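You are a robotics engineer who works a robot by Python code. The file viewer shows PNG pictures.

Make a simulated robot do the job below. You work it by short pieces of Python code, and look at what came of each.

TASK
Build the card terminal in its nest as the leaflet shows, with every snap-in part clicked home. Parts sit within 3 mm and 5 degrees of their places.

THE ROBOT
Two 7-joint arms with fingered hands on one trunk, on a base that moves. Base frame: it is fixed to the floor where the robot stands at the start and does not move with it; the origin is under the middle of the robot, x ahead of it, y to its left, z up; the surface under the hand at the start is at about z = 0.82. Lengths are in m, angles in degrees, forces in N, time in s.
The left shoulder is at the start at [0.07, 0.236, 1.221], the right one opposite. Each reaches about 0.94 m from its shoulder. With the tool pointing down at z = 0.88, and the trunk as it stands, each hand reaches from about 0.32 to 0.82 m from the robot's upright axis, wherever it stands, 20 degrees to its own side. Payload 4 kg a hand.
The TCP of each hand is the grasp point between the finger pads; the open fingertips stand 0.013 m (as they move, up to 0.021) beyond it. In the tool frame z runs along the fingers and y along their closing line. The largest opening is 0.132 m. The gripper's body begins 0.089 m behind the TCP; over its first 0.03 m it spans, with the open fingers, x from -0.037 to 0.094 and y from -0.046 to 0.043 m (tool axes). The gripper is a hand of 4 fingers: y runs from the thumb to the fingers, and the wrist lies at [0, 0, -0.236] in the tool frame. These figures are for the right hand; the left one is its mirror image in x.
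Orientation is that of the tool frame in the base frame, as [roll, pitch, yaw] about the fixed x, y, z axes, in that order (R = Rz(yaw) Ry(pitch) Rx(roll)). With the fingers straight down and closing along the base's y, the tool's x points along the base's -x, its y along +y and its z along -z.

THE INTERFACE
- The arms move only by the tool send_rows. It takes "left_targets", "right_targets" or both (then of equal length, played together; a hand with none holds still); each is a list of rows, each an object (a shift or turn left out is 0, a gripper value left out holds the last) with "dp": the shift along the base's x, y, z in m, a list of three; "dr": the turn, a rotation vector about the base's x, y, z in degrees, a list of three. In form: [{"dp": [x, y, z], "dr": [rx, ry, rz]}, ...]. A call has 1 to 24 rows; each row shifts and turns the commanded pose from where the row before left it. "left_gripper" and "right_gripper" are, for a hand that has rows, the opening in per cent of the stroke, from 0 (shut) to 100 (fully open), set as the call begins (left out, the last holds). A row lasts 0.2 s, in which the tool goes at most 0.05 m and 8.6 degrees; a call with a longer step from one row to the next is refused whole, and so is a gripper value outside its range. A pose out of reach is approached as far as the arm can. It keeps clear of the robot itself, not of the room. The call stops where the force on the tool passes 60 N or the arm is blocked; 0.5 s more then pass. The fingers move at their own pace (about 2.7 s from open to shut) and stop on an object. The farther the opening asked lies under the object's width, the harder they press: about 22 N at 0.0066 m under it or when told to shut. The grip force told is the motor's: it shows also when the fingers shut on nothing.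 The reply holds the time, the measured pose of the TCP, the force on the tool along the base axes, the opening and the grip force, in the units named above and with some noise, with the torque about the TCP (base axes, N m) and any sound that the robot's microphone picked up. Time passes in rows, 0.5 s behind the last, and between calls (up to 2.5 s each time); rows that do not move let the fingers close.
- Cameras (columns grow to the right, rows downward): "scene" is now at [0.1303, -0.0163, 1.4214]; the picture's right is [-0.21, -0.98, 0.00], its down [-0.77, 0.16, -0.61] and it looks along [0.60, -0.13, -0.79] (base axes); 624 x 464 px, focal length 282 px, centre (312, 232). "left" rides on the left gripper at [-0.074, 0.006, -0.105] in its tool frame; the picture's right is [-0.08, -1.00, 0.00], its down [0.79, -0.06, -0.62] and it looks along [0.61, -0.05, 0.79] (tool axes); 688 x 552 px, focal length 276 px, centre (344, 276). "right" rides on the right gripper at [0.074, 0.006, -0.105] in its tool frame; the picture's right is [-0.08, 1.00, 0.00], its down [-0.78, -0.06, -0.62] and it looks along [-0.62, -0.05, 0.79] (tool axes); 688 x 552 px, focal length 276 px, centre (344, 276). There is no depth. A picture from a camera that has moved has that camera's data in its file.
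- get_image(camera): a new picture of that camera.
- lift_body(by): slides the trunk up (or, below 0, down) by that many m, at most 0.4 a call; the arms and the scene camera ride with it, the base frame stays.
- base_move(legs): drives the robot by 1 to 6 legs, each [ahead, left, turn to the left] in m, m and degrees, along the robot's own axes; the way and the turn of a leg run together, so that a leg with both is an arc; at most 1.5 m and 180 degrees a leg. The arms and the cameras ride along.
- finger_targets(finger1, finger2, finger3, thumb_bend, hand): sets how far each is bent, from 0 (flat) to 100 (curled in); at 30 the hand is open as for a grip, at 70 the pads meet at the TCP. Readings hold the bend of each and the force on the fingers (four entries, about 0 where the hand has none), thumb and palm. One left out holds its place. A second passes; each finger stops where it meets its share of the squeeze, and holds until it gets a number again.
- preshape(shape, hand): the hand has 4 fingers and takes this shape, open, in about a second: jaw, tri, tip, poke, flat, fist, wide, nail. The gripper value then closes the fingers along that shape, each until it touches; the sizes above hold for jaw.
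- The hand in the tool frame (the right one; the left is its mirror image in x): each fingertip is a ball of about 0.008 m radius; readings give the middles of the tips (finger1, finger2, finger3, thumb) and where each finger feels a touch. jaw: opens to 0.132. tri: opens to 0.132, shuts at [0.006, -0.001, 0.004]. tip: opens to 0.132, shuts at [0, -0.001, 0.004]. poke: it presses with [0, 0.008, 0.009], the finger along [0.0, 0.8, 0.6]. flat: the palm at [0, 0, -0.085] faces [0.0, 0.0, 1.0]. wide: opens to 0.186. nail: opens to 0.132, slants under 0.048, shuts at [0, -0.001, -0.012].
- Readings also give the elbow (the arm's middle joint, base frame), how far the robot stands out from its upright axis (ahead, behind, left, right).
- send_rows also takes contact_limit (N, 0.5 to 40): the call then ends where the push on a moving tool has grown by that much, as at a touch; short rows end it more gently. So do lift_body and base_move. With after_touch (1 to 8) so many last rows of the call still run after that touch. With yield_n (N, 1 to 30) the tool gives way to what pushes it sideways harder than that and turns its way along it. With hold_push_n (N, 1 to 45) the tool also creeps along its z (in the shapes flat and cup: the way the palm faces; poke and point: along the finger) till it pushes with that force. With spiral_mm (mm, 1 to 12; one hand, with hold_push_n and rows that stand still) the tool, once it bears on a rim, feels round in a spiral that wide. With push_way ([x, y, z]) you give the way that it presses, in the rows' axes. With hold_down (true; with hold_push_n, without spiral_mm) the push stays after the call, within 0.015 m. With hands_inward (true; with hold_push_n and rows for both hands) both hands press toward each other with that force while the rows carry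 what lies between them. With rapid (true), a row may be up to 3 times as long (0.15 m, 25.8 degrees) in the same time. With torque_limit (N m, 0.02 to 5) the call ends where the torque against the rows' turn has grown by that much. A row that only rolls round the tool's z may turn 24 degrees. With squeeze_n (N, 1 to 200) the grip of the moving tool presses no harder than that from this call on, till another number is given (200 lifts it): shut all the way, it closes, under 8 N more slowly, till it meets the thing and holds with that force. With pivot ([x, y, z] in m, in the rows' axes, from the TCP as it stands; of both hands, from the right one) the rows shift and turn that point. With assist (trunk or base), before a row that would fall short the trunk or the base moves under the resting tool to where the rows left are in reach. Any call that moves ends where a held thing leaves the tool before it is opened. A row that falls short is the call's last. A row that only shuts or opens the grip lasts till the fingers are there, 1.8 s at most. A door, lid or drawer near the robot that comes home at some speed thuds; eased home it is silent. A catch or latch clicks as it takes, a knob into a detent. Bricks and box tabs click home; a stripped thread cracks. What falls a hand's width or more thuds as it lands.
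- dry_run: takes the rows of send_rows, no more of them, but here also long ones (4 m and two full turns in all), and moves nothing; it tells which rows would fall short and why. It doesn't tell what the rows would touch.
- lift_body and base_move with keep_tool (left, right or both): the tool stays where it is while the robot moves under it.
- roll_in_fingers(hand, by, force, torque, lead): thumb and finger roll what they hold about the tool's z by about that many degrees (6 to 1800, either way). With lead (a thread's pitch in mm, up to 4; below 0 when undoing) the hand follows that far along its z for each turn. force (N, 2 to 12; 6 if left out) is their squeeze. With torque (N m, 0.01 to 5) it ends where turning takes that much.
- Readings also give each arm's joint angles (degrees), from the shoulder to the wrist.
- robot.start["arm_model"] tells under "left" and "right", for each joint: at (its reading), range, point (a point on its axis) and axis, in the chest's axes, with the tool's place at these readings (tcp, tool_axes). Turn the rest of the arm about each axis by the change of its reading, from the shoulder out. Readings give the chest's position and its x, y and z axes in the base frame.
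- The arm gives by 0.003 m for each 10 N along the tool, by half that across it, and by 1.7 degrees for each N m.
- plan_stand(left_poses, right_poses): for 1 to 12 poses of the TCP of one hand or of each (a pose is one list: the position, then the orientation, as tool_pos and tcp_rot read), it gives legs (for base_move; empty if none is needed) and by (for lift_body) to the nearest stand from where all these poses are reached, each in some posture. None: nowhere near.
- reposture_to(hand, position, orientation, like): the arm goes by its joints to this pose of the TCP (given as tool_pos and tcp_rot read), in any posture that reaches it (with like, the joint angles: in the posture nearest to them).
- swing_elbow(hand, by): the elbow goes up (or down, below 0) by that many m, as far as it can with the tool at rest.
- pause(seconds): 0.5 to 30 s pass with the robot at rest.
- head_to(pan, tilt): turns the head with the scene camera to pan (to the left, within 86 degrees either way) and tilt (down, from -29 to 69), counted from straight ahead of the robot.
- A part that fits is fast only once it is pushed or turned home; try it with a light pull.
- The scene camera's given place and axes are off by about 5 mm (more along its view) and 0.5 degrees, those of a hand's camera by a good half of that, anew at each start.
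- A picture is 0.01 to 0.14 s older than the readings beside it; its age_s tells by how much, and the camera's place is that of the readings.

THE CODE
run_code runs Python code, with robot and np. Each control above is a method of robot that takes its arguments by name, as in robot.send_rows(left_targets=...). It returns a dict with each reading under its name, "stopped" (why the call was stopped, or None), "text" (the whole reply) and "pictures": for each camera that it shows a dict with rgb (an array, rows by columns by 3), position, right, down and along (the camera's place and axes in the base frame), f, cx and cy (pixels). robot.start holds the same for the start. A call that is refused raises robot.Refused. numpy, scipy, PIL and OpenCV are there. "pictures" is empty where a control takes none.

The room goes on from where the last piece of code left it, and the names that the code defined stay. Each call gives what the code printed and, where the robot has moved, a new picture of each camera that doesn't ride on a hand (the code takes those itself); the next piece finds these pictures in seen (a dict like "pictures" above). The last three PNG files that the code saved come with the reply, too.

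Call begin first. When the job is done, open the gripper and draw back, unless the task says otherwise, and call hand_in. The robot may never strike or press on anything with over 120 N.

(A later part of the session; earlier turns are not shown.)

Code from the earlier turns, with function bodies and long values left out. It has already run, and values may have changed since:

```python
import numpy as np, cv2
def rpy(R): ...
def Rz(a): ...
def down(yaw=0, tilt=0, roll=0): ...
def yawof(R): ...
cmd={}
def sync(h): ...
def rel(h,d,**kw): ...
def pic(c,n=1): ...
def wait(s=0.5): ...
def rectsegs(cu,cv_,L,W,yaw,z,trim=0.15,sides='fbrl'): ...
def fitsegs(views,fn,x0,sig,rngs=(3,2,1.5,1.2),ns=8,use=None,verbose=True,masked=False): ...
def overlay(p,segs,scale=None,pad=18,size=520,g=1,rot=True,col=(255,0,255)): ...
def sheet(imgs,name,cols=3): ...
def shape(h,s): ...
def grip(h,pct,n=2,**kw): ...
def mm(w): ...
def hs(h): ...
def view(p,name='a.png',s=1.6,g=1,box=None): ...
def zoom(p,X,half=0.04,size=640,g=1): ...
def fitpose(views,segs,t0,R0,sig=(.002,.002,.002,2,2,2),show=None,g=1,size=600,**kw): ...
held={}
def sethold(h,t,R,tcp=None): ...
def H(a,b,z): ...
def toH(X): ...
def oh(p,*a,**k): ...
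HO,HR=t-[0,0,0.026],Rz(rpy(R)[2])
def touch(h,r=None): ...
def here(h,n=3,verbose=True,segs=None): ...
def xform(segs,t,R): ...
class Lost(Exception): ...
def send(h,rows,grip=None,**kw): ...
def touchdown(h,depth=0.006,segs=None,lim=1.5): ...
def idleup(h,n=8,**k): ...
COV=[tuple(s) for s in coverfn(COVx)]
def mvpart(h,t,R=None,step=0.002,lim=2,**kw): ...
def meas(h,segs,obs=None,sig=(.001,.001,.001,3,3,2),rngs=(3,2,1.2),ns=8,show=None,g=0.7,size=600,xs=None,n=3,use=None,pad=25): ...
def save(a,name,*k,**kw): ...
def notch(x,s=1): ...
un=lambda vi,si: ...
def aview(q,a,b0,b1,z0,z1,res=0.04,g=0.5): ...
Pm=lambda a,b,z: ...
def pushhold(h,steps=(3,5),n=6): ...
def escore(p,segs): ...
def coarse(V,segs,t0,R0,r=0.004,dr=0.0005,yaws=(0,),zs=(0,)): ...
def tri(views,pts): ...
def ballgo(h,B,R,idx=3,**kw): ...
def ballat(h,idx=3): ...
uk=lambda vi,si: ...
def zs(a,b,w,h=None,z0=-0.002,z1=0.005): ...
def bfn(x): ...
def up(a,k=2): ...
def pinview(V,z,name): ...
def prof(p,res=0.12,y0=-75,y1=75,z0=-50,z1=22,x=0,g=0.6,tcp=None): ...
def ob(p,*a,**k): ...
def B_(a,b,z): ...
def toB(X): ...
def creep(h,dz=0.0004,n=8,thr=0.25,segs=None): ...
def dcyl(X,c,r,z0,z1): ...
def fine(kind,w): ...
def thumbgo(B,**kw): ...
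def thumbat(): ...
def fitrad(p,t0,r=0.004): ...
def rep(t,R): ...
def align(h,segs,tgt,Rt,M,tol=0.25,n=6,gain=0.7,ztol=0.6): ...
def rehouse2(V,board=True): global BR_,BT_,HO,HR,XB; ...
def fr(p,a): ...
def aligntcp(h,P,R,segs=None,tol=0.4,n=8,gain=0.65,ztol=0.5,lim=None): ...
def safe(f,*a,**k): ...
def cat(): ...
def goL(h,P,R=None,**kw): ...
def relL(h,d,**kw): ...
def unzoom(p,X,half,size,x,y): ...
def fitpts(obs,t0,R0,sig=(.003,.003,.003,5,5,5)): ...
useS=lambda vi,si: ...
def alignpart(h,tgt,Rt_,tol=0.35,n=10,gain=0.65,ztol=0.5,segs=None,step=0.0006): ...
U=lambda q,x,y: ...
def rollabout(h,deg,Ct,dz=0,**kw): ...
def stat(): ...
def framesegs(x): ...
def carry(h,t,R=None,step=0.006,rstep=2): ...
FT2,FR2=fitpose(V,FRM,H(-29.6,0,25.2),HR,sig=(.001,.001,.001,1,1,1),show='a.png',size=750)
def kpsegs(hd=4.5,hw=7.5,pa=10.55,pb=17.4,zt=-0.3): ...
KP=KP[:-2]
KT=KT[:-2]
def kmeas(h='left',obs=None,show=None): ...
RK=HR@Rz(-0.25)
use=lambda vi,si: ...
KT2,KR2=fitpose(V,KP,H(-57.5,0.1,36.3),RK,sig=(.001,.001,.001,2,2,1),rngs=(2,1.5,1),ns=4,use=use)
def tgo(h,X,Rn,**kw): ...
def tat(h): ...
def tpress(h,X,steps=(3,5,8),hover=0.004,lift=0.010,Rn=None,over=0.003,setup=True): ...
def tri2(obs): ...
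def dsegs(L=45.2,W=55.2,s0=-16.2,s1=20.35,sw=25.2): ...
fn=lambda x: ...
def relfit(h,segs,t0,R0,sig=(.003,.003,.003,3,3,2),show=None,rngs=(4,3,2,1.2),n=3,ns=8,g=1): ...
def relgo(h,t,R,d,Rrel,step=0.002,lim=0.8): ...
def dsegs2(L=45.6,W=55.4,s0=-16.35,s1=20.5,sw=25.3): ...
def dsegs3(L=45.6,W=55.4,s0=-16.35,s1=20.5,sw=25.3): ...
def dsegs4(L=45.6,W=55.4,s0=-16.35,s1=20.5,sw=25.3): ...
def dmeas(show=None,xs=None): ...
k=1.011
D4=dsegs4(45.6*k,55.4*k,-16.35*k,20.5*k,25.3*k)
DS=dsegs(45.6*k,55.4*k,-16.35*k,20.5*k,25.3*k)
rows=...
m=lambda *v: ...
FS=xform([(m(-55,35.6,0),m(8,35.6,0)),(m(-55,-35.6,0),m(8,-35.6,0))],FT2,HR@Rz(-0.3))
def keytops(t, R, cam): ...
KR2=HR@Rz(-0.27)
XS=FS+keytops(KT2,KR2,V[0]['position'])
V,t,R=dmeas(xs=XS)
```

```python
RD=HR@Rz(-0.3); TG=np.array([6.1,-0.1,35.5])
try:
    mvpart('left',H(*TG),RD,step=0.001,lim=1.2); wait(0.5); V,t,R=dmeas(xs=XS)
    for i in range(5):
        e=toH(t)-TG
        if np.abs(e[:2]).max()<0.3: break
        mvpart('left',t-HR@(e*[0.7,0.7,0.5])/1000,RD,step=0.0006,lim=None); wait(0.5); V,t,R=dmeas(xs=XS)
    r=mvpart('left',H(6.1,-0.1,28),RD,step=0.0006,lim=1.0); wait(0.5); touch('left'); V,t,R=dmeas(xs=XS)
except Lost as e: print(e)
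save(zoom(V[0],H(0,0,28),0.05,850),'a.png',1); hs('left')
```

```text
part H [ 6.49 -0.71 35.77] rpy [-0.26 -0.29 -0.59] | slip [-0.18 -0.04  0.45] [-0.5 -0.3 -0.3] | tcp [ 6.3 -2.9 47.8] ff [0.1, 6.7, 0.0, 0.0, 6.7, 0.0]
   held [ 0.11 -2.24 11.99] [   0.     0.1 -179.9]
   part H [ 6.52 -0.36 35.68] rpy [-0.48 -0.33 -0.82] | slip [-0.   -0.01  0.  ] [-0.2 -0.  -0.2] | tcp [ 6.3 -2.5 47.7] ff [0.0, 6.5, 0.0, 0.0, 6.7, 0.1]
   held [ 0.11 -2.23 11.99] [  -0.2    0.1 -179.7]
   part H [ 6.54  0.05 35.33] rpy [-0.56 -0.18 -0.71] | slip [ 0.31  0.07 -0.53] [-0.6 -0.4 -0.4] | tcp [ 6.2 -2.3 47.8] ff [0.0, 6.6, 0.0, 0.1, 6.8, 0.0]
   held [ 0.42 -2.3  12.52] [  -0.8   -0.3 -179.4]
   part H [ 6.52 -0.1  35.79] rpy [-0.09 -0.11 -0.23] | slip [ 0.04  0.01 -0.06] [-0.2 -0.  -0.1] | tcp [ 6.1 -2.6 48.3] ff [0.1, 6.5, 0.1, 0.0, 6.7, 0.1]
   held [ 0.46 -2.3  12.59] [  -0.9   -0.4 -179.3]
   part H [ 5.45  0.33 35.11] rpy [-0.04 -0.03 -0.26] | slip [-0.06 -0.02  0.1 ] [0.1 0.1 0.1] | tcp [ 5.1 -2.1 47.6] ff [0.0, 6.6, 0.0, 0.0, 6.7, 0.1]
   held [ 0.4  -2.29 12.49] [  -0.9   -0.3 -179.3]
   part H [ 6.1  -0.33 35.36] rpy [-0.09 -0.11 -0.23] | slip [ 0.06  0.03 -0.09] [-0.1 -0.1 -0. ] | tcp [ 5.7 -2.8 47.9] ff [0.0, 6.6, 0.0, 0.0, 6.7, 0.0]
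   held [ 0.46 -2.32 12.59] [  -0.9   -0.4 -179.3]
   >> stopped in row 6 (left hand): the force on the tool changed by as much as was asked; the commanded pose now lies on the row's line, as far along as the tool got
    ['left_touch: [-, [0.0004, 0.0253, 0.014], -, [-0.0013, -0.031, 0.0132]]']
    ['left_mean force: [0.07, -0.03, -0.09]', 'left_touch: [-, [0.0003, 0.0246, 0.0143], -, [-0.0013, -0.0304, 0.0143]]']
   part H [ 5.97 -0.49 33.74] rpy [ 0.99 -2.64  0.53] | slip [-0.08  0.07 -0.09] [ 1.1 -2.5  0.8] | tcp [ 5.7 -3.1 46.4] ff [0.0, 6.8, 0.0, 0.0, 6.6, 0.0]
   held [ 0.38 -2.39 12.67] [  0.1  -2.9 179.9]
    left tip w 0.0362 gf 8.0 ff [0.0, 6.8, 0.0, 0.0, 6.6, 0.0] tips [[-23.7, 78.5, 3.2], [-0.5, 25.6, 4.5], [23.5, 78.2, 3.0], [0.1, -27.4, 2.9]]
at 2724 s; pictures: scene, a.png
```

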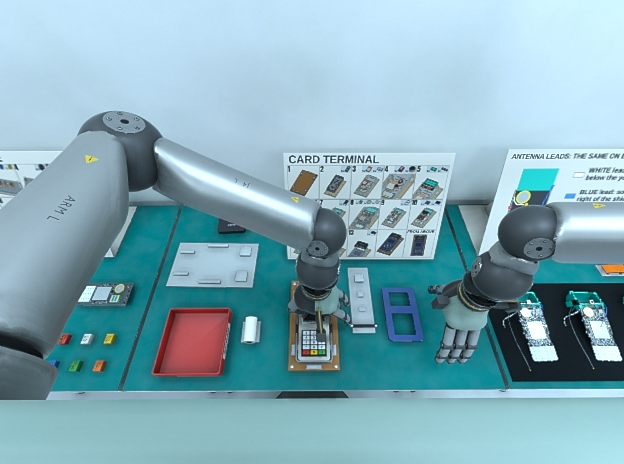

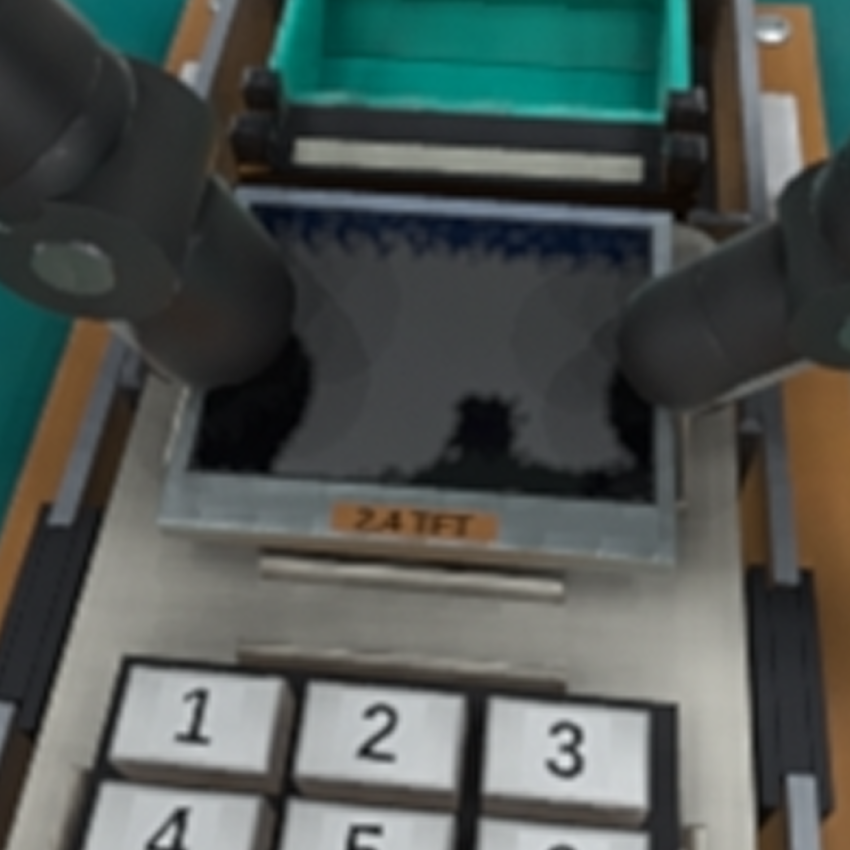

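```python
TG=np.array([5.3,-0.1,34.8])
try:
    mvpart('left',t+[0,0,0.0012],None,step=0.0006,lim=None)
    mvpart('left',H(*TG),RD,step=0.001,lim=None); wait(0.5); V,t,R=dmeas(xs=XS)
    for i in range(4):
        e=toH(t)-TG
        if np.abs(e[:2]).max()<0.3: break
        mvpart('left',t-HR@(e*[0.6,0.6,0.5])/1000,RD,step=0.0006,lim=None); wait(0.5); V,t,R=dmeas(xs=XS)
    for i in range(5):
        r=mvpart('left',H(TG[0],TG[1],toH(t)[2]-1.2),None,step=0.0004,lim=0.8); wait(0.5); V,t,R=dmeas(xs=XS)
        if not r['ok']: break
except Lost as e: print(e)
save(zoom(V[0],H(0,0,28),0.05,850),'a.png',1); hs('left'); touch('left')
```

```text
part H [ 4.27 -0.43 35.21] rpy [ 0.37  0.51 -0.54] | slip [-0.28 -0.14  0.59] [0.1 0.3 0.1] | tcp [ 4.8 -2.7 47.3] ff [0.0, 6.7, 0.0, 0.0, 6.6, 0.1]
   held [ 0.07 -2.24 12.1 ] [  0.3  -2.6 179.9]
   part H [ 5.73  0.33 34.06] rpy [-0.4  -0.41 -0.11] | slip [ 0.37  0.08 -0.73] [-0.3 -0.5 -0.1] | tcp [ 5.9 -1.9 46.9] ff [0.1, 6.7, 0.0, 0.0, 6.6, 0.0]
   held [ 0.47 -2.33 12.81] [  -0.    -3.1 -180. ]
   part H [ 5.79  0.13 34.59] rpy [-0.18 -0.39 -0.85] | slip [-0.02  0.02  0.04] [-0.3  0.  -0.2] | tcp [ 5.9 -2.2 47.4] ff [0.1, 6.6, 0.0, 0.0, 6.5, 0.0]
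   held [ 0.45 -2.34 12.76] [  -0.3   -3.1 -179.8]
   part H [ 6.12  0.23 34.65] rpy [-0.16  0.22 -0.39] | slip [ 0.05  0.02 -0.09] [-0. -0. -0.] | tcp [ 6.4 -2.2 47.5] ff [0.0, 6.7, 0.0, 0.0, 6.6, 0.1]
   held [ 0.5  -2.36 12.85] [  -0.3   -3.1 -179.8]
   part H [ 4.59  0.28 35.23] rpy [-0.16  0.27 -0.34] | slip [-0.03 -0.    0.05] [0.  0.1 0. ] | tcp [ 4.9 -2.1 48. ] ff [0.0, 6.6, 0.0, 0.0, 6.6, 0.0]
   held [ 0.47 -2.36 12.8 ] [  -0.3   -3.1 -179.8]
   part H [ 5.49 -0.69 33.79] rpy [ 0.43  0.5  -0.01] | slip [-0.21 -0.11  0.43] [0.6 0.2 0.3] | tcp [ 6.  -3.  46.2] ff [0.1, 6.7, 0.0, 0.1, 6.6, 0.1]
   held [ 0.23 -2.25 12.38] [  0.3  -2.8 179.8]
   part H [ 5.57  0.27 32.52] rpy [ 2.18 -0.19  0.75] | slip [ 0.09 -0.01 -0.15] [ 1.8 -0.7  0.7] | tcp [ 6. -2. 45.] ff [0.1, 7.1, 0.1, 0.0, 6.6, 0.1]
   held [ 0.33 -2.25 12.52] [  2.1  -3.5 179. ]
   part H [ 5.58  0.31 31.54] rpy [0.99 0.56 0.39] | slip [ 0.02  0.02 -0.24] [-1.2  0.7 -0.4] | tcp [ 6.  -2.  44.3] ff [0.0, 7.0, 0.0, 0.0, 6.8, 0.0]
   held [ 0.37 -2.26 12.76] [  0.9  -2.8 179.4]
   >> stopped in row 2 (left hand): the force on the tool changed by as much as was asked; the commanded pose now lies on the row's line, as far along as the tool got
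    ['left_touch: [-, [0.0006, 0.0252, 0.0136], -, [0.0003, -0.0316, 0.0139]]']
   part H [ 5.33 -0.63 31.48] rpy [ 0.2   0.52 -0.01] | slip [-0.25 -0.06  0.48] [-0.8 -0.  -0.4] | tcp [ 5.9 -2.9 43.8] ff [0.0, 6.7, 0.0, 0.1, 6.8, 0.1]
   held [ 0.1  -2.2  12.29] [  0.1  -2.8 179.9]
    left tip w 0.0357 gf 8.1 ff [0.0, 6.7, 0.0, 0.1, 6.8, 0.1] tips [[-23.7, 78.5, 3.2], [-0.5, 25.6, 4.5], [23.5, 78.2, 3.0], [-0.6, -27.7, 3.4]]
    ['left_mean force: [-0.19, 0.51, 0.54]', 'left_touch: [-, [-0.0006, 0.025, 0.0144], -, [0.0007, -0.0306, 0.0136]]']
at 2740 s; pictures: scene, a.png
```

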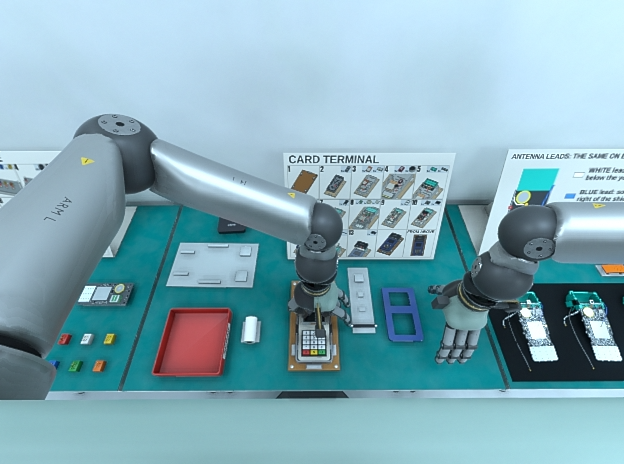

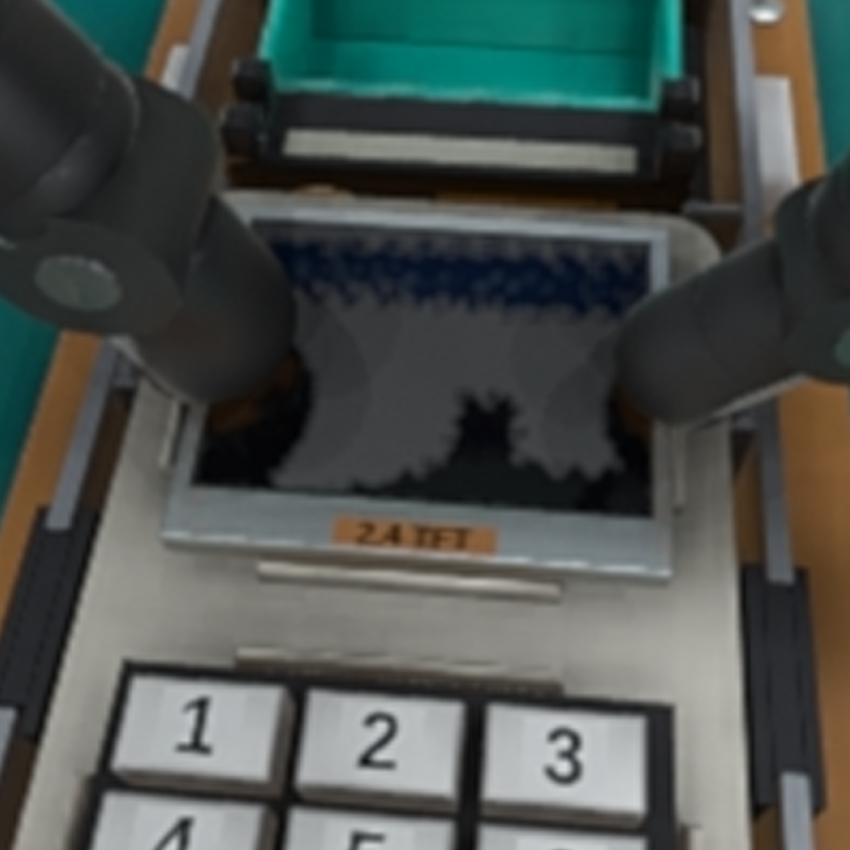

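```python
safe(lambda:grip('left',mm(43),4)); hs('left'); touch('left')
relL('left',[0,0,0.004],step=0.001); relL('left',[0,0,0.02],step=0.005); shape('left','jaw'); grip('left',100,5); wait(0.5)
p=here('left',3,True,XS)
DSv=[s for i,s in enumerate(DS) if i!=0]
DT2,DR2=fitpose([p],DSv,H(5.6,0,30.5),RD,sig=(.001,.001,.001,2,2,1),show='a.png',size=800,rngs=(2,1.5,1.2)); print(toH(DT2),rpy(HR.T@DR2))
```

```text
left tip w 0.0438 gf 0.0 ff [0.0, 0.0, 0.0, 0.0, 0.0, 0.1] tips [[-23.4, 101.3, -10.5], [0.6, 29.5, 5.6], [22.9, 101.9, -11.8], [-0.4, -31.3, 2.4]]
    ['left_mean force: [0.25, -0.07, -0.02]']
left loc: pts 155/181 edges 129 corr [-0.1 -0.2  0.2] sd [0.13 0.03 0.11] tcp [0.5951 0.0668 0.8971] [ -0.17  -3.36 179.9 ]
pose [0.5957 0.0693 0.8597] [-0.39 -0.52 -0.17] moved [ 0.82 -0.41 -0.08] [-0.39 -0.52  0.05]
[ 6.4228 -0.4071 30.4199] [-0.3906 -0.5164 -0.244 ]
at 2748 s; pictures: scene, a.png
```

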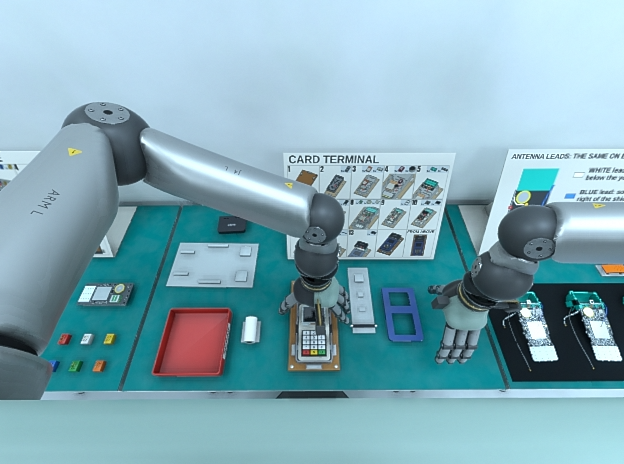

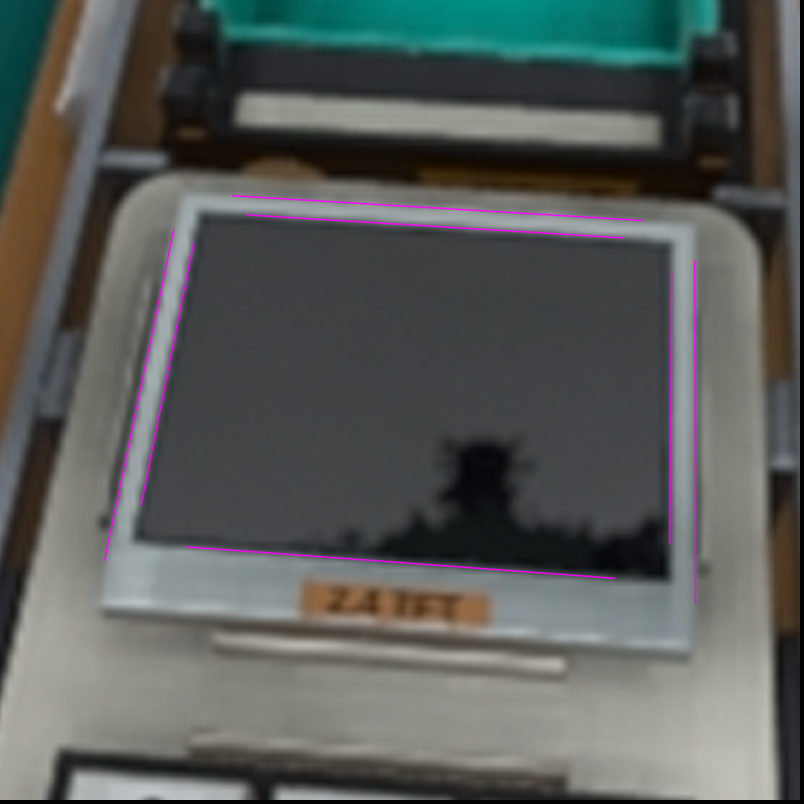

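```python
tpress('left',H(6,0,30.4),steps=(3,6),Rn=down(180,0,8))
```

```text
hover at [ 6.   0.3 34.1] want [ 6.   0.  30.4]
   >> stopped in row 7 (left hand): the force on the tool changed by as much as was asked; the commanded pose now lies on the row's line, as far along as the tool got
touch: nail [ 4.3 -0.7 30. ] [0.0, 0.0, 0.1, 0.0, 0.1, 0.1]
    []
F 3 tcp [  4.6 -42.4  49.9]
    ['left_mean force: [-0.13, 0.39, 2.77]', 'left_touch: [-, -, -, [0.0, -0.0435, 0.0143]]']
F 6 tcp [  4.6 -42.6  50. ]
    ['left_mean force: [-0.46, 0.25, 5.81]', 'left_touch: [-, -, -, [-0.0004, -0.0445, 0.0146]]']
end: nail [ 4.6 -1.3 30. ] [0.1, 0.0, 0.0, 0.1, 6.0, 0.0] clicked False
at 2762 s; pictures: scene
```

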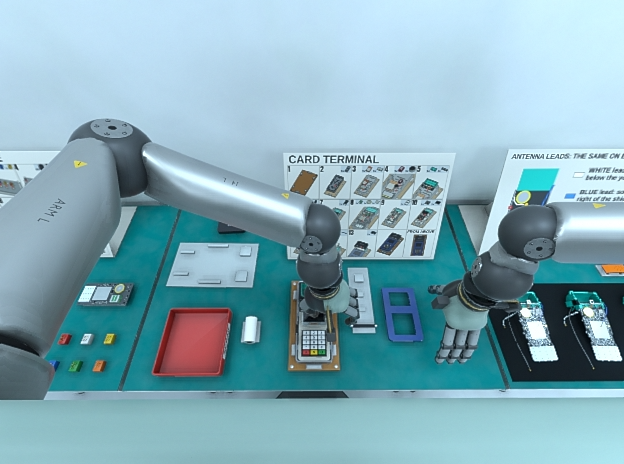

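```python
tpress('left',H(6,0,30.4),steps=(8,11.5),Rn=down(180,0,8),lift=0.03)
grip('left',100,6)
goL('left',[0.60,0.16,0.91],down(135)); goL('left',[0.57,0.235,0.895],down(90))
goL('right',[0.575,0.04,0.895],down(90)); wait(0.5)
V=[here('right',4),here('left',3)]
rehouse2(V,board=False)
DT2,DR2=fitpose(V,[s for i,s in enumerate(DS) if i>=4],H(6.1,0,30.4),RD,sig=(.001,.001,.001,2,2,1),rngs=(2,1.5,1.2)); print(toH(DT2),rpy(HR.T@DR2))
use=lambda vi,si: KT[si]!=('L' if vi==0 else 'R')
KT2,KR2=fitpose(V,KP,H(-58,0.3,35.6),RK,sig=(.001,.001,.001,2,2,1),rngs=(2,1.5,1),ns=4,use=use); print(toH(KT2),rpy(HR.T@KR2))
save(np.hstack([zoom(p,H(-25,0,28),0.085,800) for p in V]),'a.png',1)
```

```text
hover at [ 6.2  0.1 34. ] want [ 6.   0.  30.4]
   >> stopped in row 8 (left hand): the force on the tool changed by as much as was asked; the commanded pose now lies on the row's line, as far along as the tool got
touch: nail [ 6.9 -0.6 31.1] [0.1, 0.0, 0.2, 0.1, 0.0, 0.0]
    []
F 8 tcp [  6.3 -42.1  49.6]
    ['left_mean force: [-0.03, 0.77, 6.75]', 'left_touch: [-, -, -, [-0.0019, -0.0441, 0.0128]]']
F 11.5 tcp [  6.3 -42.2  49.5]
    ['left_mean force: [-0.21, 0.66, 10.94]', 'left_touch: [-, -, -, [-0.001, -0.0442, 0.014]]']
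end: nail [ 6.5 -0.9 29.7] [0.0, 0.0, 0.1, 0.1, 12.9, 0.0] clicked False
!! off by [-0.0004  0.0002 -0.0054]
right loc: pts 72/83 edges 70 corr [-0.8  0.7 -0.7] sd [0.12 0.11 0.12] tcp [0.5752 0.0432 0.896 ] [-0.13  0.11 89.92]
left loc: pts 70/76 edges 60 corr [-0.5 -0.4 -0.8] sd [0.19 0.15 0.16] tcp [0.5704 0.2371 0.8901] [ 0.78  0.29 89.98]
pose [0.5896 0.0696 0.8293] [ 0.    0.   -0.15] moved [0.27 0.19 0.  ] [ 0.    0.   -0.23]
pose [0.5958 0.0692 0.8593] [ 0.74 -0.5  -0.16] moved [ 0.16 -0.41 -0.38] [ 0.74 -0.5   0.07]
[ 6.266  -0.4085 30.0182] [ 0.7444 -0.5022 -0.01  ]
pose [0.5314 0.0698 0.8651] [-0.54 -0.26 -0.26] moved [-0.19 -0.2   0.16] [-0.54 -0.25 -0.09]
[-58.1854   0.1002  35.7642] [-0.5422 -0.2552 -0.106 ]
at 2783 s; pictures: scene, a.png
```

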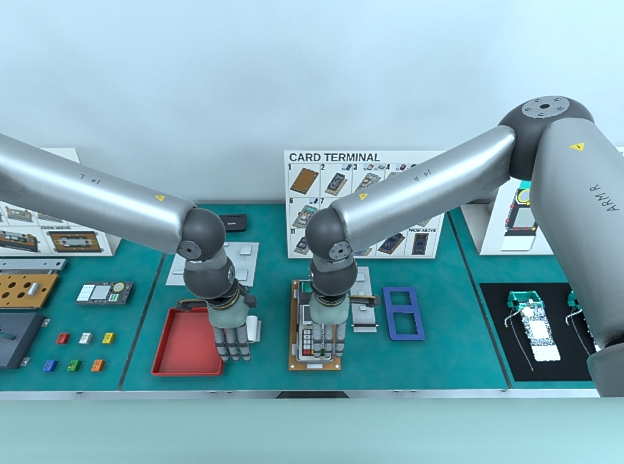

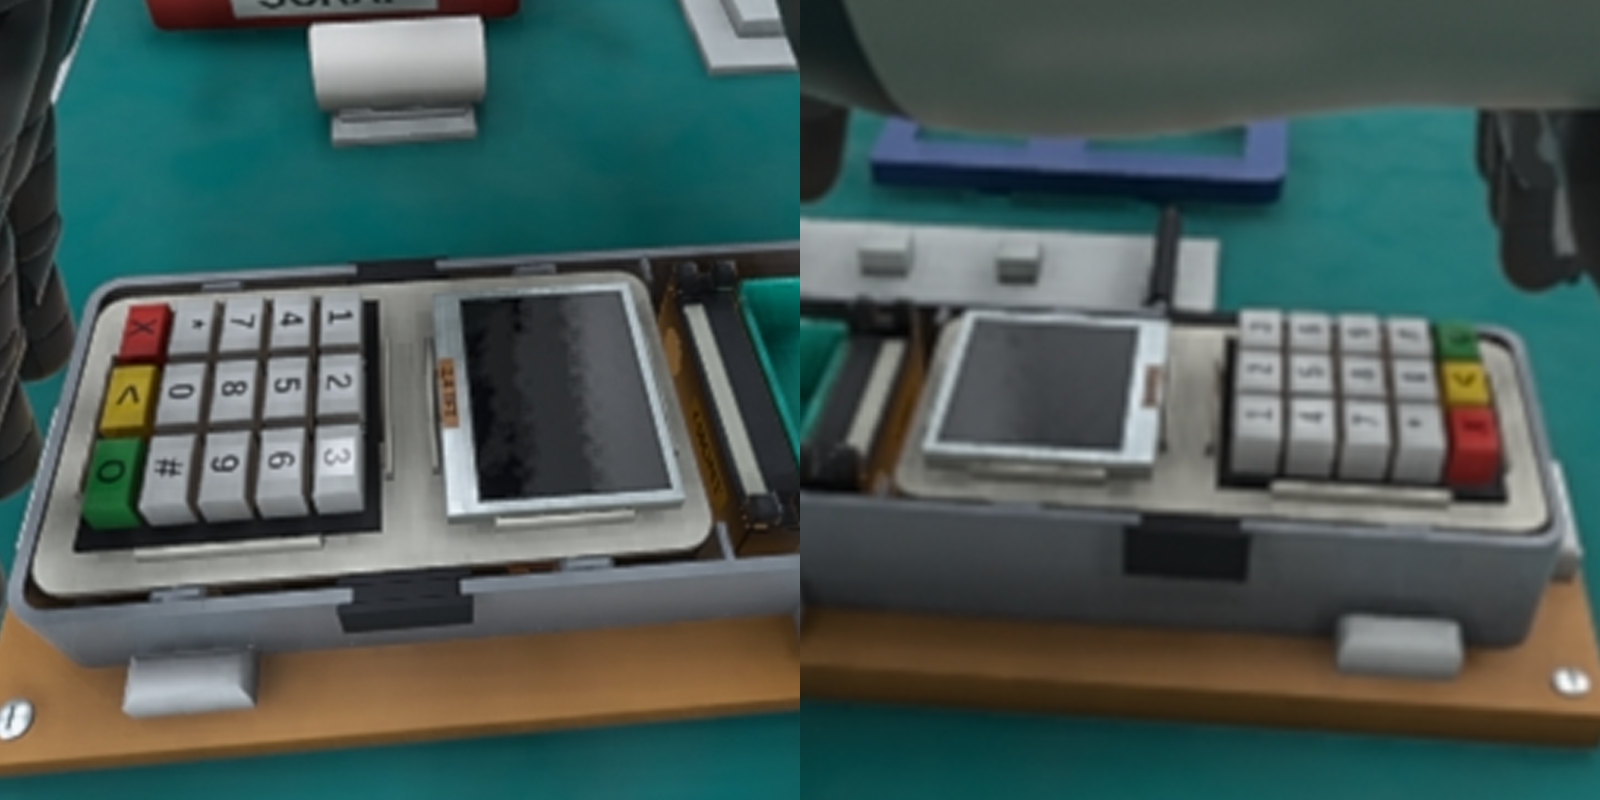

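```python
VC=[]
for P,y in [([0.61,-0.10,0.885],90),([0.61,-0.20,0.875],90),([0.61,-0.156,0.89],45),([0.61,-0.156,0.885],0)]:
    goL('right',P,down(y)); wait(0.5); VC.append(here('right',4))
save(np.hstack([zoom(p,[0.61,-0.156,0.826],0.085,750,g=0.7) for p in VC[:2]]),'a.png',1)
save(np.hstack([zoom(p,[0.61,-0.156,0.826],0.09,750,g=0.7) for p in VC[2:]]),'b.png',1)
print(np.round(np.array(COV)*1e3,1))
```

```text
right loc: pts 106/124 edges 79 corr [-0.3 -0.1  1.5] sd [0.16 0.13 0.15] tcp [ 0.6089 -0.1007  0.885 ] [-0.12  0.04 90.03]
right loc: pts 39/60 edges 21 corr [ 0.3  0.2 -0.2] sd [0.28 0.23 0.21] tcp [ 0.6096 -0.2019  0.8742] [-0.09  0.01 90.01]
right loc: pts 217/263 edges 14 corr [ 0.7 -0.3  0.5] sd [0.13 0.14 0.11] tcp [ 0.6106 -0.1547  0.8901] [ 0.21  0.01 45.03]
right loc: pts 203/250 edges 10 corr [0.4 0.1 0.1] sd [0.14 0.12 0.13] tcp [ 0.6101 -0.1567  0.8842] [-0.06 -0.11 -0.07]
[[[ 628.6 -173.8  830.3]
  [ 628.4 -137.7  830.3]]

 [[ 667.2 -173.7  830.3]
  [ 667.1 -137.6  830.3]]

 [[ 634.4 -181.6  830.3]
  [ 661.5 -181.5  830.3]]

 [[ 634.2 -129.9  830.3]
  [ 661.3 -129.8  830.3]]

 [[ 555.4 -174.8  830.3]
  [ 555.3 -137.2  830.3]]

 [[ 609.3 -174.6  830.3]
  [ 609.1 -137.   830.3]]

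 [[ 563.5 -182.9  830.3]
  [ 601.2 -182.7  830.3]]

 [[ 563.3 -129.1  830.3]
  [ 601.  -129.   830.3]]

 [[ 542.3 -181.4  830.3]
  [ 542.1 -130.7  830.3]]

 [[ 678.5 -180.9  830.3]
  [ 678.3 -130.3  830.3]]

 [[ 569.6 -198.2  830.3]
  [ 651.3 -197.9  830.3]]

 [[ 569.3 -113.8  830.3]
  [ 651.  -113.5  830.3]]]
at 2794 s; pictures: scene, a.png, b.png
```

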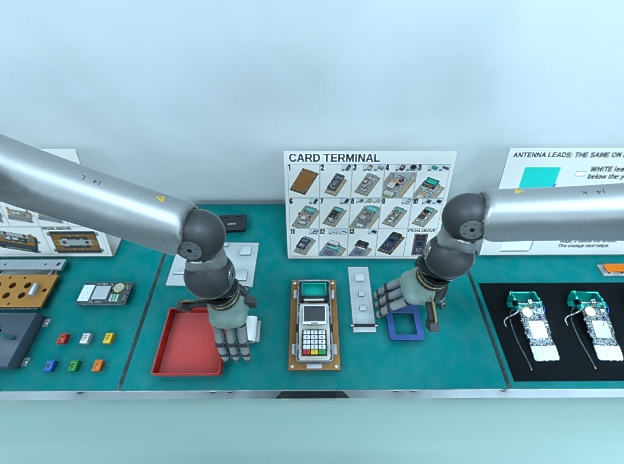

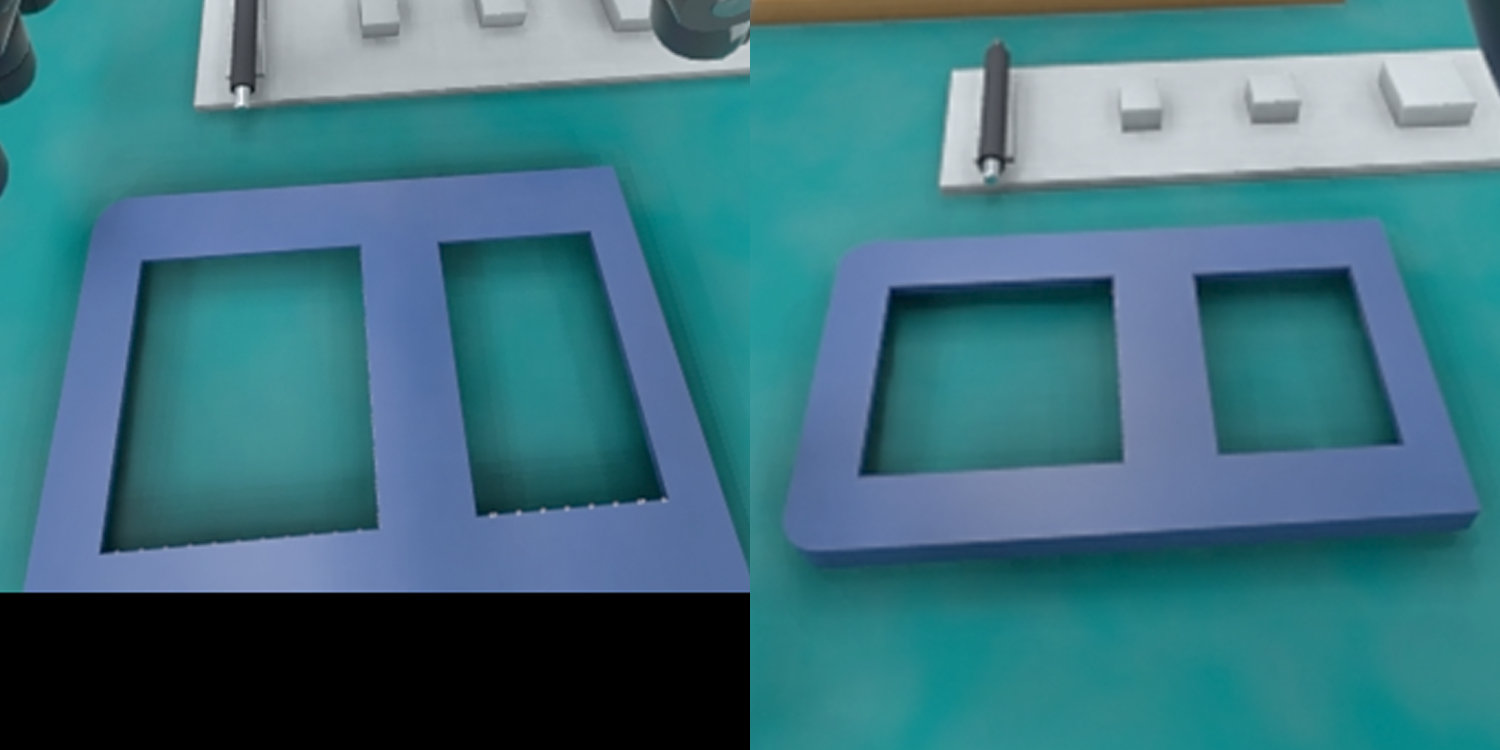

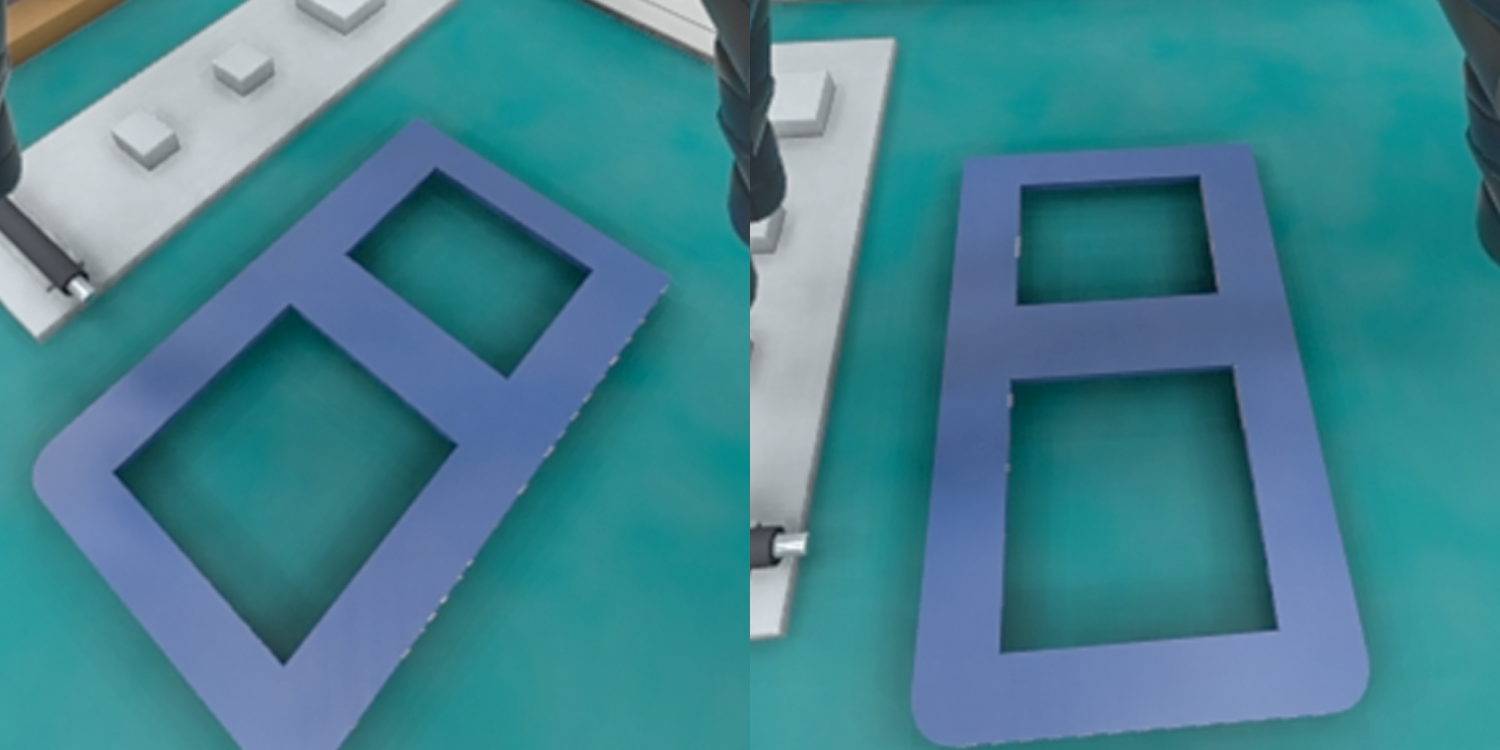

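```python
xc=fitsegs(VC,framesegs,[0.6103,-0.1558,0.2,0.8303,0.1363,0.0844,0.0375,0.0387,0.0516,-0.028,0.0538,0.0538],[.002,.002,2,.002]+[.001]*8,rngs=(2,1.5,1.2),use=lambda vi,si:not(si==3 and vi in(0,1,2)) and not (si==0 and vi in (2,3)))
sheet([overlay(p,framesegs(xc),size=520,g=0.7) for p in VC[1:]],'a.png')
CT0=np.array([xc[0],xc[1],xc[3]]); CR0=Rz(xc[2])
CV=rectsegs(0,0,xc[4],xc[5],0,0,0.15)+rectsegs(xc[6],0,xc[7],xc[8],0,0,0.1)+rectsegs(xc[9],0,xc[10],xc[11],0,0,0.1)
pl=pic('left',4); save(zoom(pl,[0.61,-0.115,0.825],0.08,900,g=0.7),'b.png',1)
```

```text
fit [ 0.60979 -0.15546 -0.71279  0.8306   0.13604  0.08418  0.0374   0.03864  0.0514  -0.02797  0.05355  0.05255] sd [0.00003 0.00002 0.02984 0.00006 0.00009 0.00009 0.00005 0.00006 0.00007 0.00004 0.00005 0.00006] med|r| 0.11 n=336
at 2794 s; pictures: a.png, b.png
```

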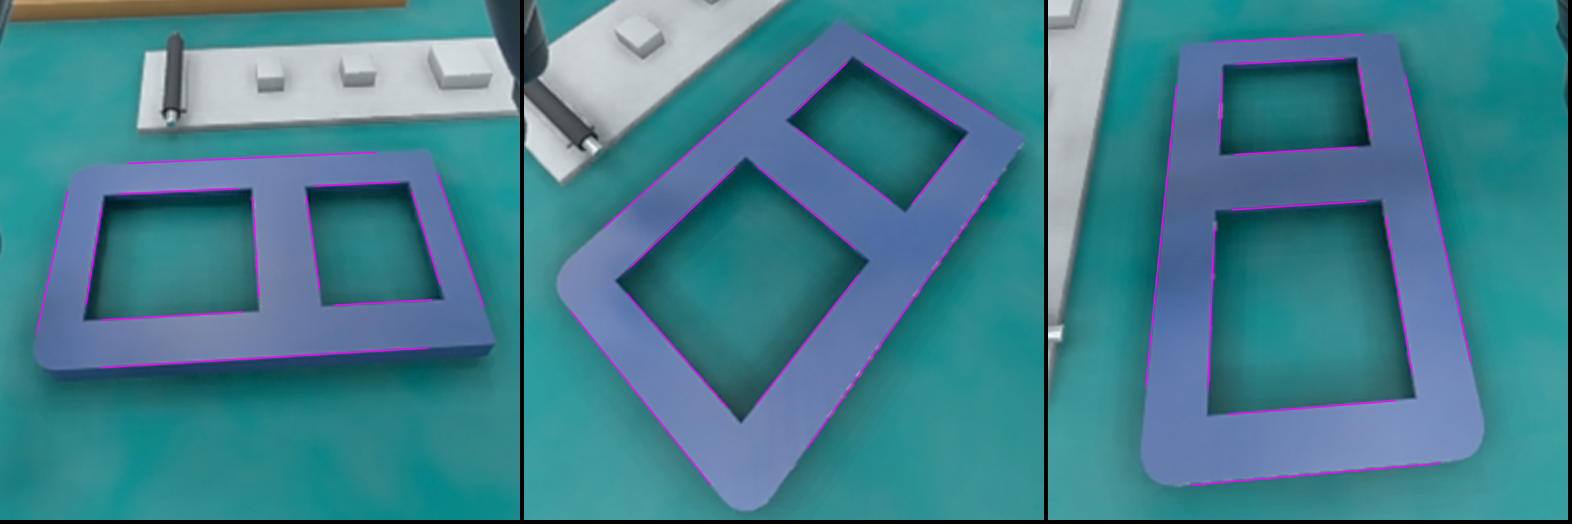

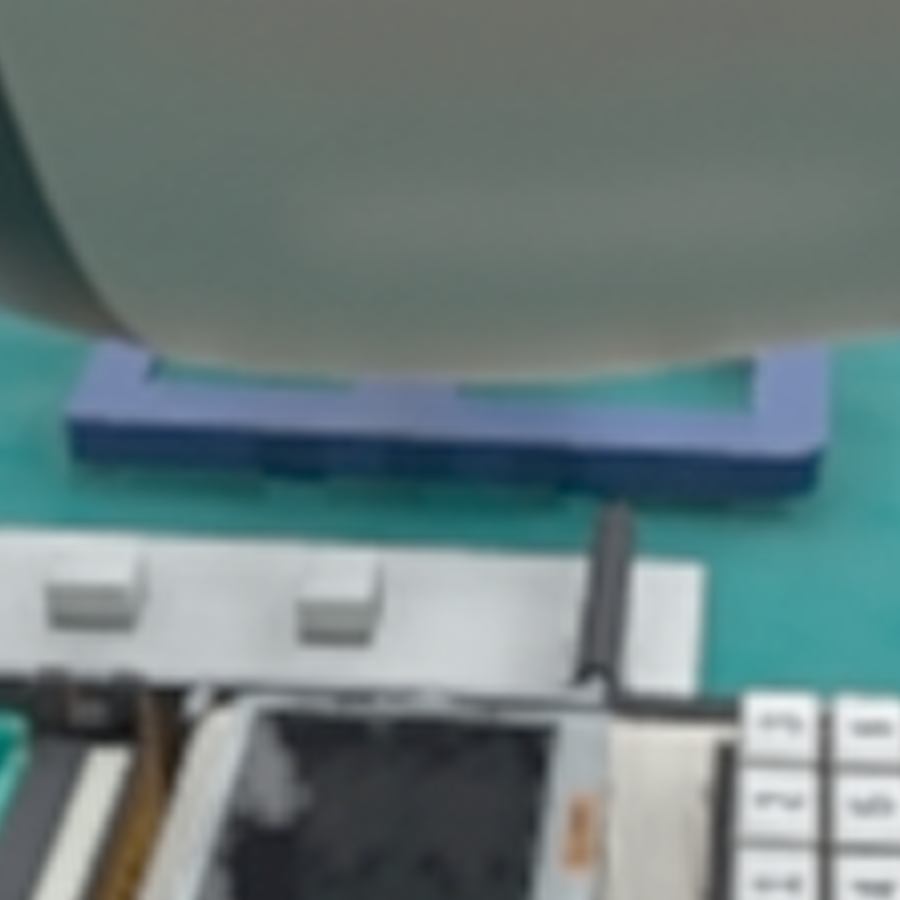

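```python
CW=xform(CV,CT0,CR0); CWu=[s for i,s in enumerate(CW) if i not in (0,2,3)]
grip('right',mm(70),8,squeeze_n=8); hs('right')
Rg=CR0@down(0,0,0.3); Pg=CT0+CR0@np.array([0.0005,0.0019,0.0123])
aligntcp('right',Pg+[0,0,0.012],Rg,segs=CWu,tol=0.4,n=4)
goL('right',Pg+[0,0,0.004],Rg,step=0.002,contact_limit=1.2); aligntcp('right',Pg+[0,0,0.003],Rg,segs=CWu,tol=0.4,n=3)
p=touchdown('right',0.007,CWu,lim=1.2); hs('right')
print((CR0.T@(cmd['right'][0]-CT0)*1e3).round(2), yawof(cmd['right'][1]))
save(zoom(p,CT0,0.075,850,g=0.7),'a.png',1)
```

```text
right jaw w 0.0709 gf 0.1 ff [0.0, 0.0, 0.0, 0.0, 0.0, 0.0] tips [[23.2, 42.6, 5.1], [0.2, 42.4, 4.6], [-23.0, 41.8, 5.4], [0.6, -45.1, 4.1]]
aligned err [ 0.24 -0.07  0.39] after 3 [ 0.22  0.07 -0.39]
aligned err [ 0.37 -0.15 -0.34] after 2 [ 0.29  0.08 -0.87]
   >> stopped in row 7 (right hand): the force on the tool changed by as much as was asked; the commanded pose now lies on the row's line, as far along as the tool got
stopped
    ['right_touch: [-, -, [-0.0232, 0.0407, 0.0134], [-0.0005, -0.0439, 0.0128]]']
   tcp above bench 23.9
    right jaw w 0.07 gf 0.0 ff [0.1, 0.0, 0.2, 0.0, 0.9, 0.1] tips [[23.2, 42.6, 5.1], [0.2, 42.4, 4.6], [-22.8, 43.1, 5.6], [0.6, -45.5, 4.0]]
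[ 0.57  1.42 12.81] [ 0.2291  0.0758 -0.8727]
at 2818 s; pictures: scene, a.png
```

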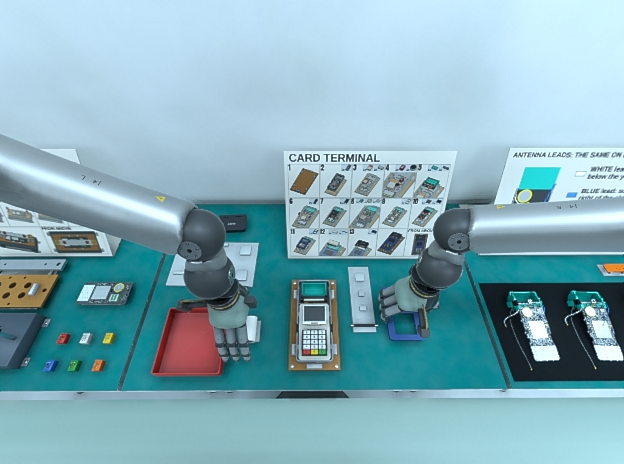

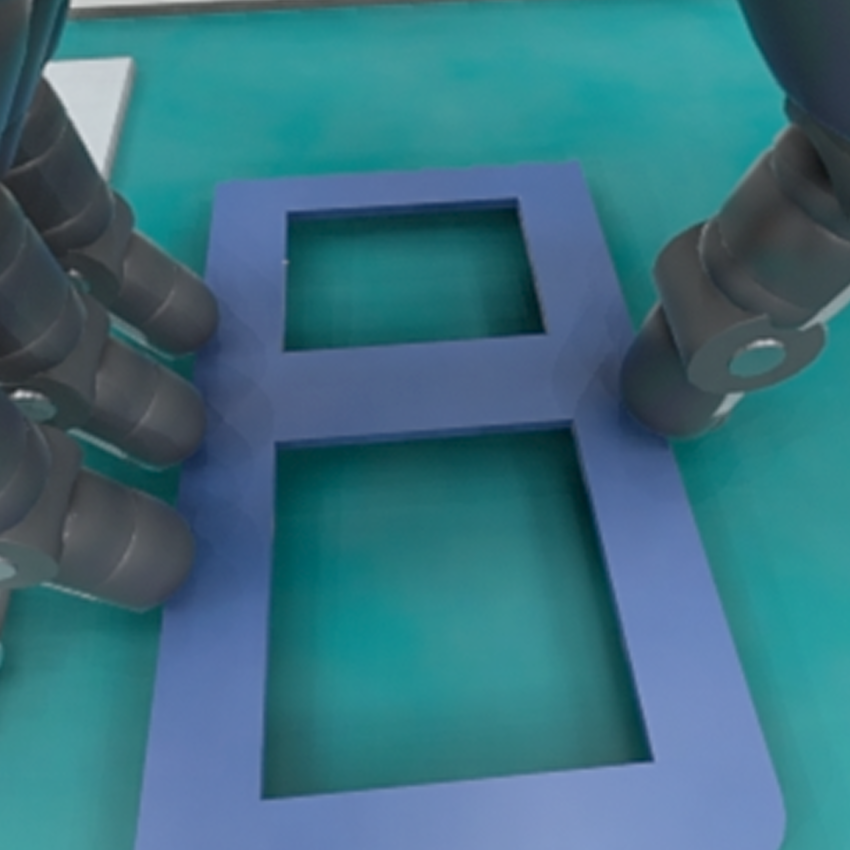

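```python
r=send('right',[{'dp':[0,0,0]}]*6,hold_push_n=3,push_way=[0,0,-1]); touch('right',r); sync('right')
safe(lambda:grip('right',mm(45),8,squeeze_n=8)); wait(0.5); hs('right'); touch('right')
CVu=[s for i,s in enumerate(CV) if i not in (0,2,3)]+[(m(-62,42.1,0),m(-35,42.1,0)),(m(-55,-42.1,0),m(-20,-42.1,0)),(m(35,-42.1,0),m(62,-42.1,0))]
p=here('right',3,True); t,R=fitpose([p],CVu,CT0,CR0,sig=(.002,.002,.0005,.5,.5,2),rngs=(3,2,1.2)); sethold('right',t,R); print(held['right'][0]*1e3)
def cmeas(show=None,xs=None,obs=None,segs=None):
    V,t,R=meas('right',segs or CVu,obs=obs,sig=(.0015,.0015,.0015,3,3,2),rngs=(2,1.5,1.2),show=show,g=0.8,xs=xs); print('   held',(held['right'][0]*1e3).round(2),np.round(yawof(held['right'][1].T),1)); return V,t,R
try:
    rel('right',[0,0,0.004],step=0.001,quiet=True); wait(0.5); hs('right'); touch('right'); cmeas('a.png')
except Lost as e: print(e)
```

```text
['right_mean force: [0.11, -0.1, 2.06]', 'right_touch: [[0.0232, 0.0401, 0.0115], [-0.0001, 0.0404, 0.012], [-0.0229, 0.0398, 0.0121], [0.0004, -0.044, 0.0116]]']
    right jaw w 0.061 gf 7.8 ff [2.9, 3.1, 3.3, 0.0, 6.8, 0.0] tips [[23.2, 38.7, 4.8], [-0.1, 39.9, 4.5], [-23.0, 39.1, 5.9], [-0.4, -40.1, 4.1]]
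    ['right_mean force: [-0.41, -0.01, 4.89]', 'right_touch: [[0.021, 0.0389, 0.0138], [-0.0011, 0.0395, 0.0143], [-0.0241, 0.0391, 0.0137], [0.0003, -0.0439, 0.0133]]']
right loc: pts 62/79 edges 5 corr [ 0.7  0.  -0.6] sd [0.2  0.16 0.15] tcp [ 0.6107 -0.1533  0.8435] [ 0.66  0.   -0.8 ]
pose [ 0.6101 -0.1559  0.8303] [ 0.31 -0.15 -0.57] moved [ 0.27 -0.39 -0.34] [ 0.31 -0.15  0.14]
[ 0.5855 -2.6956 13.2195]
    right jaw w 0.061 gf 8.5 ff [2.5, 2.6, 2.7, 0.0, 7.0, 0.0] tips [[23.3, 38.5, 5.8], [-0.6, 39.1, 6.0], [-23.0, 39.1, 5.9], [-0.4, -40.1, 4.1]]
    ['right_mean force: [0.23, -0.01, -0.04]', 'right_touch: [[0.021, 0.0396, 0.0142], [-0.0009, 0.039, 0.0136], [-0.024, 0.0382, 0.0138], [0.0007, -0.0444, 0.0139]]']
   part H [  20.76 -226.09    2.25] rpy [-0.13 -0.05 -0.49] | slip [ 0.01 -0.06 -0.15] [-0.1  0.1 -0. ] | tcp [  21.4 -223.4   15.6] ff [2.5, 2.7, 2.8, 0.1, 7.0, 0.0]
   held [ 0.57 -2.76 13.36] [ 0.4  0.1 -0.2]
at 2824 s; pictures: scene, a.png
```

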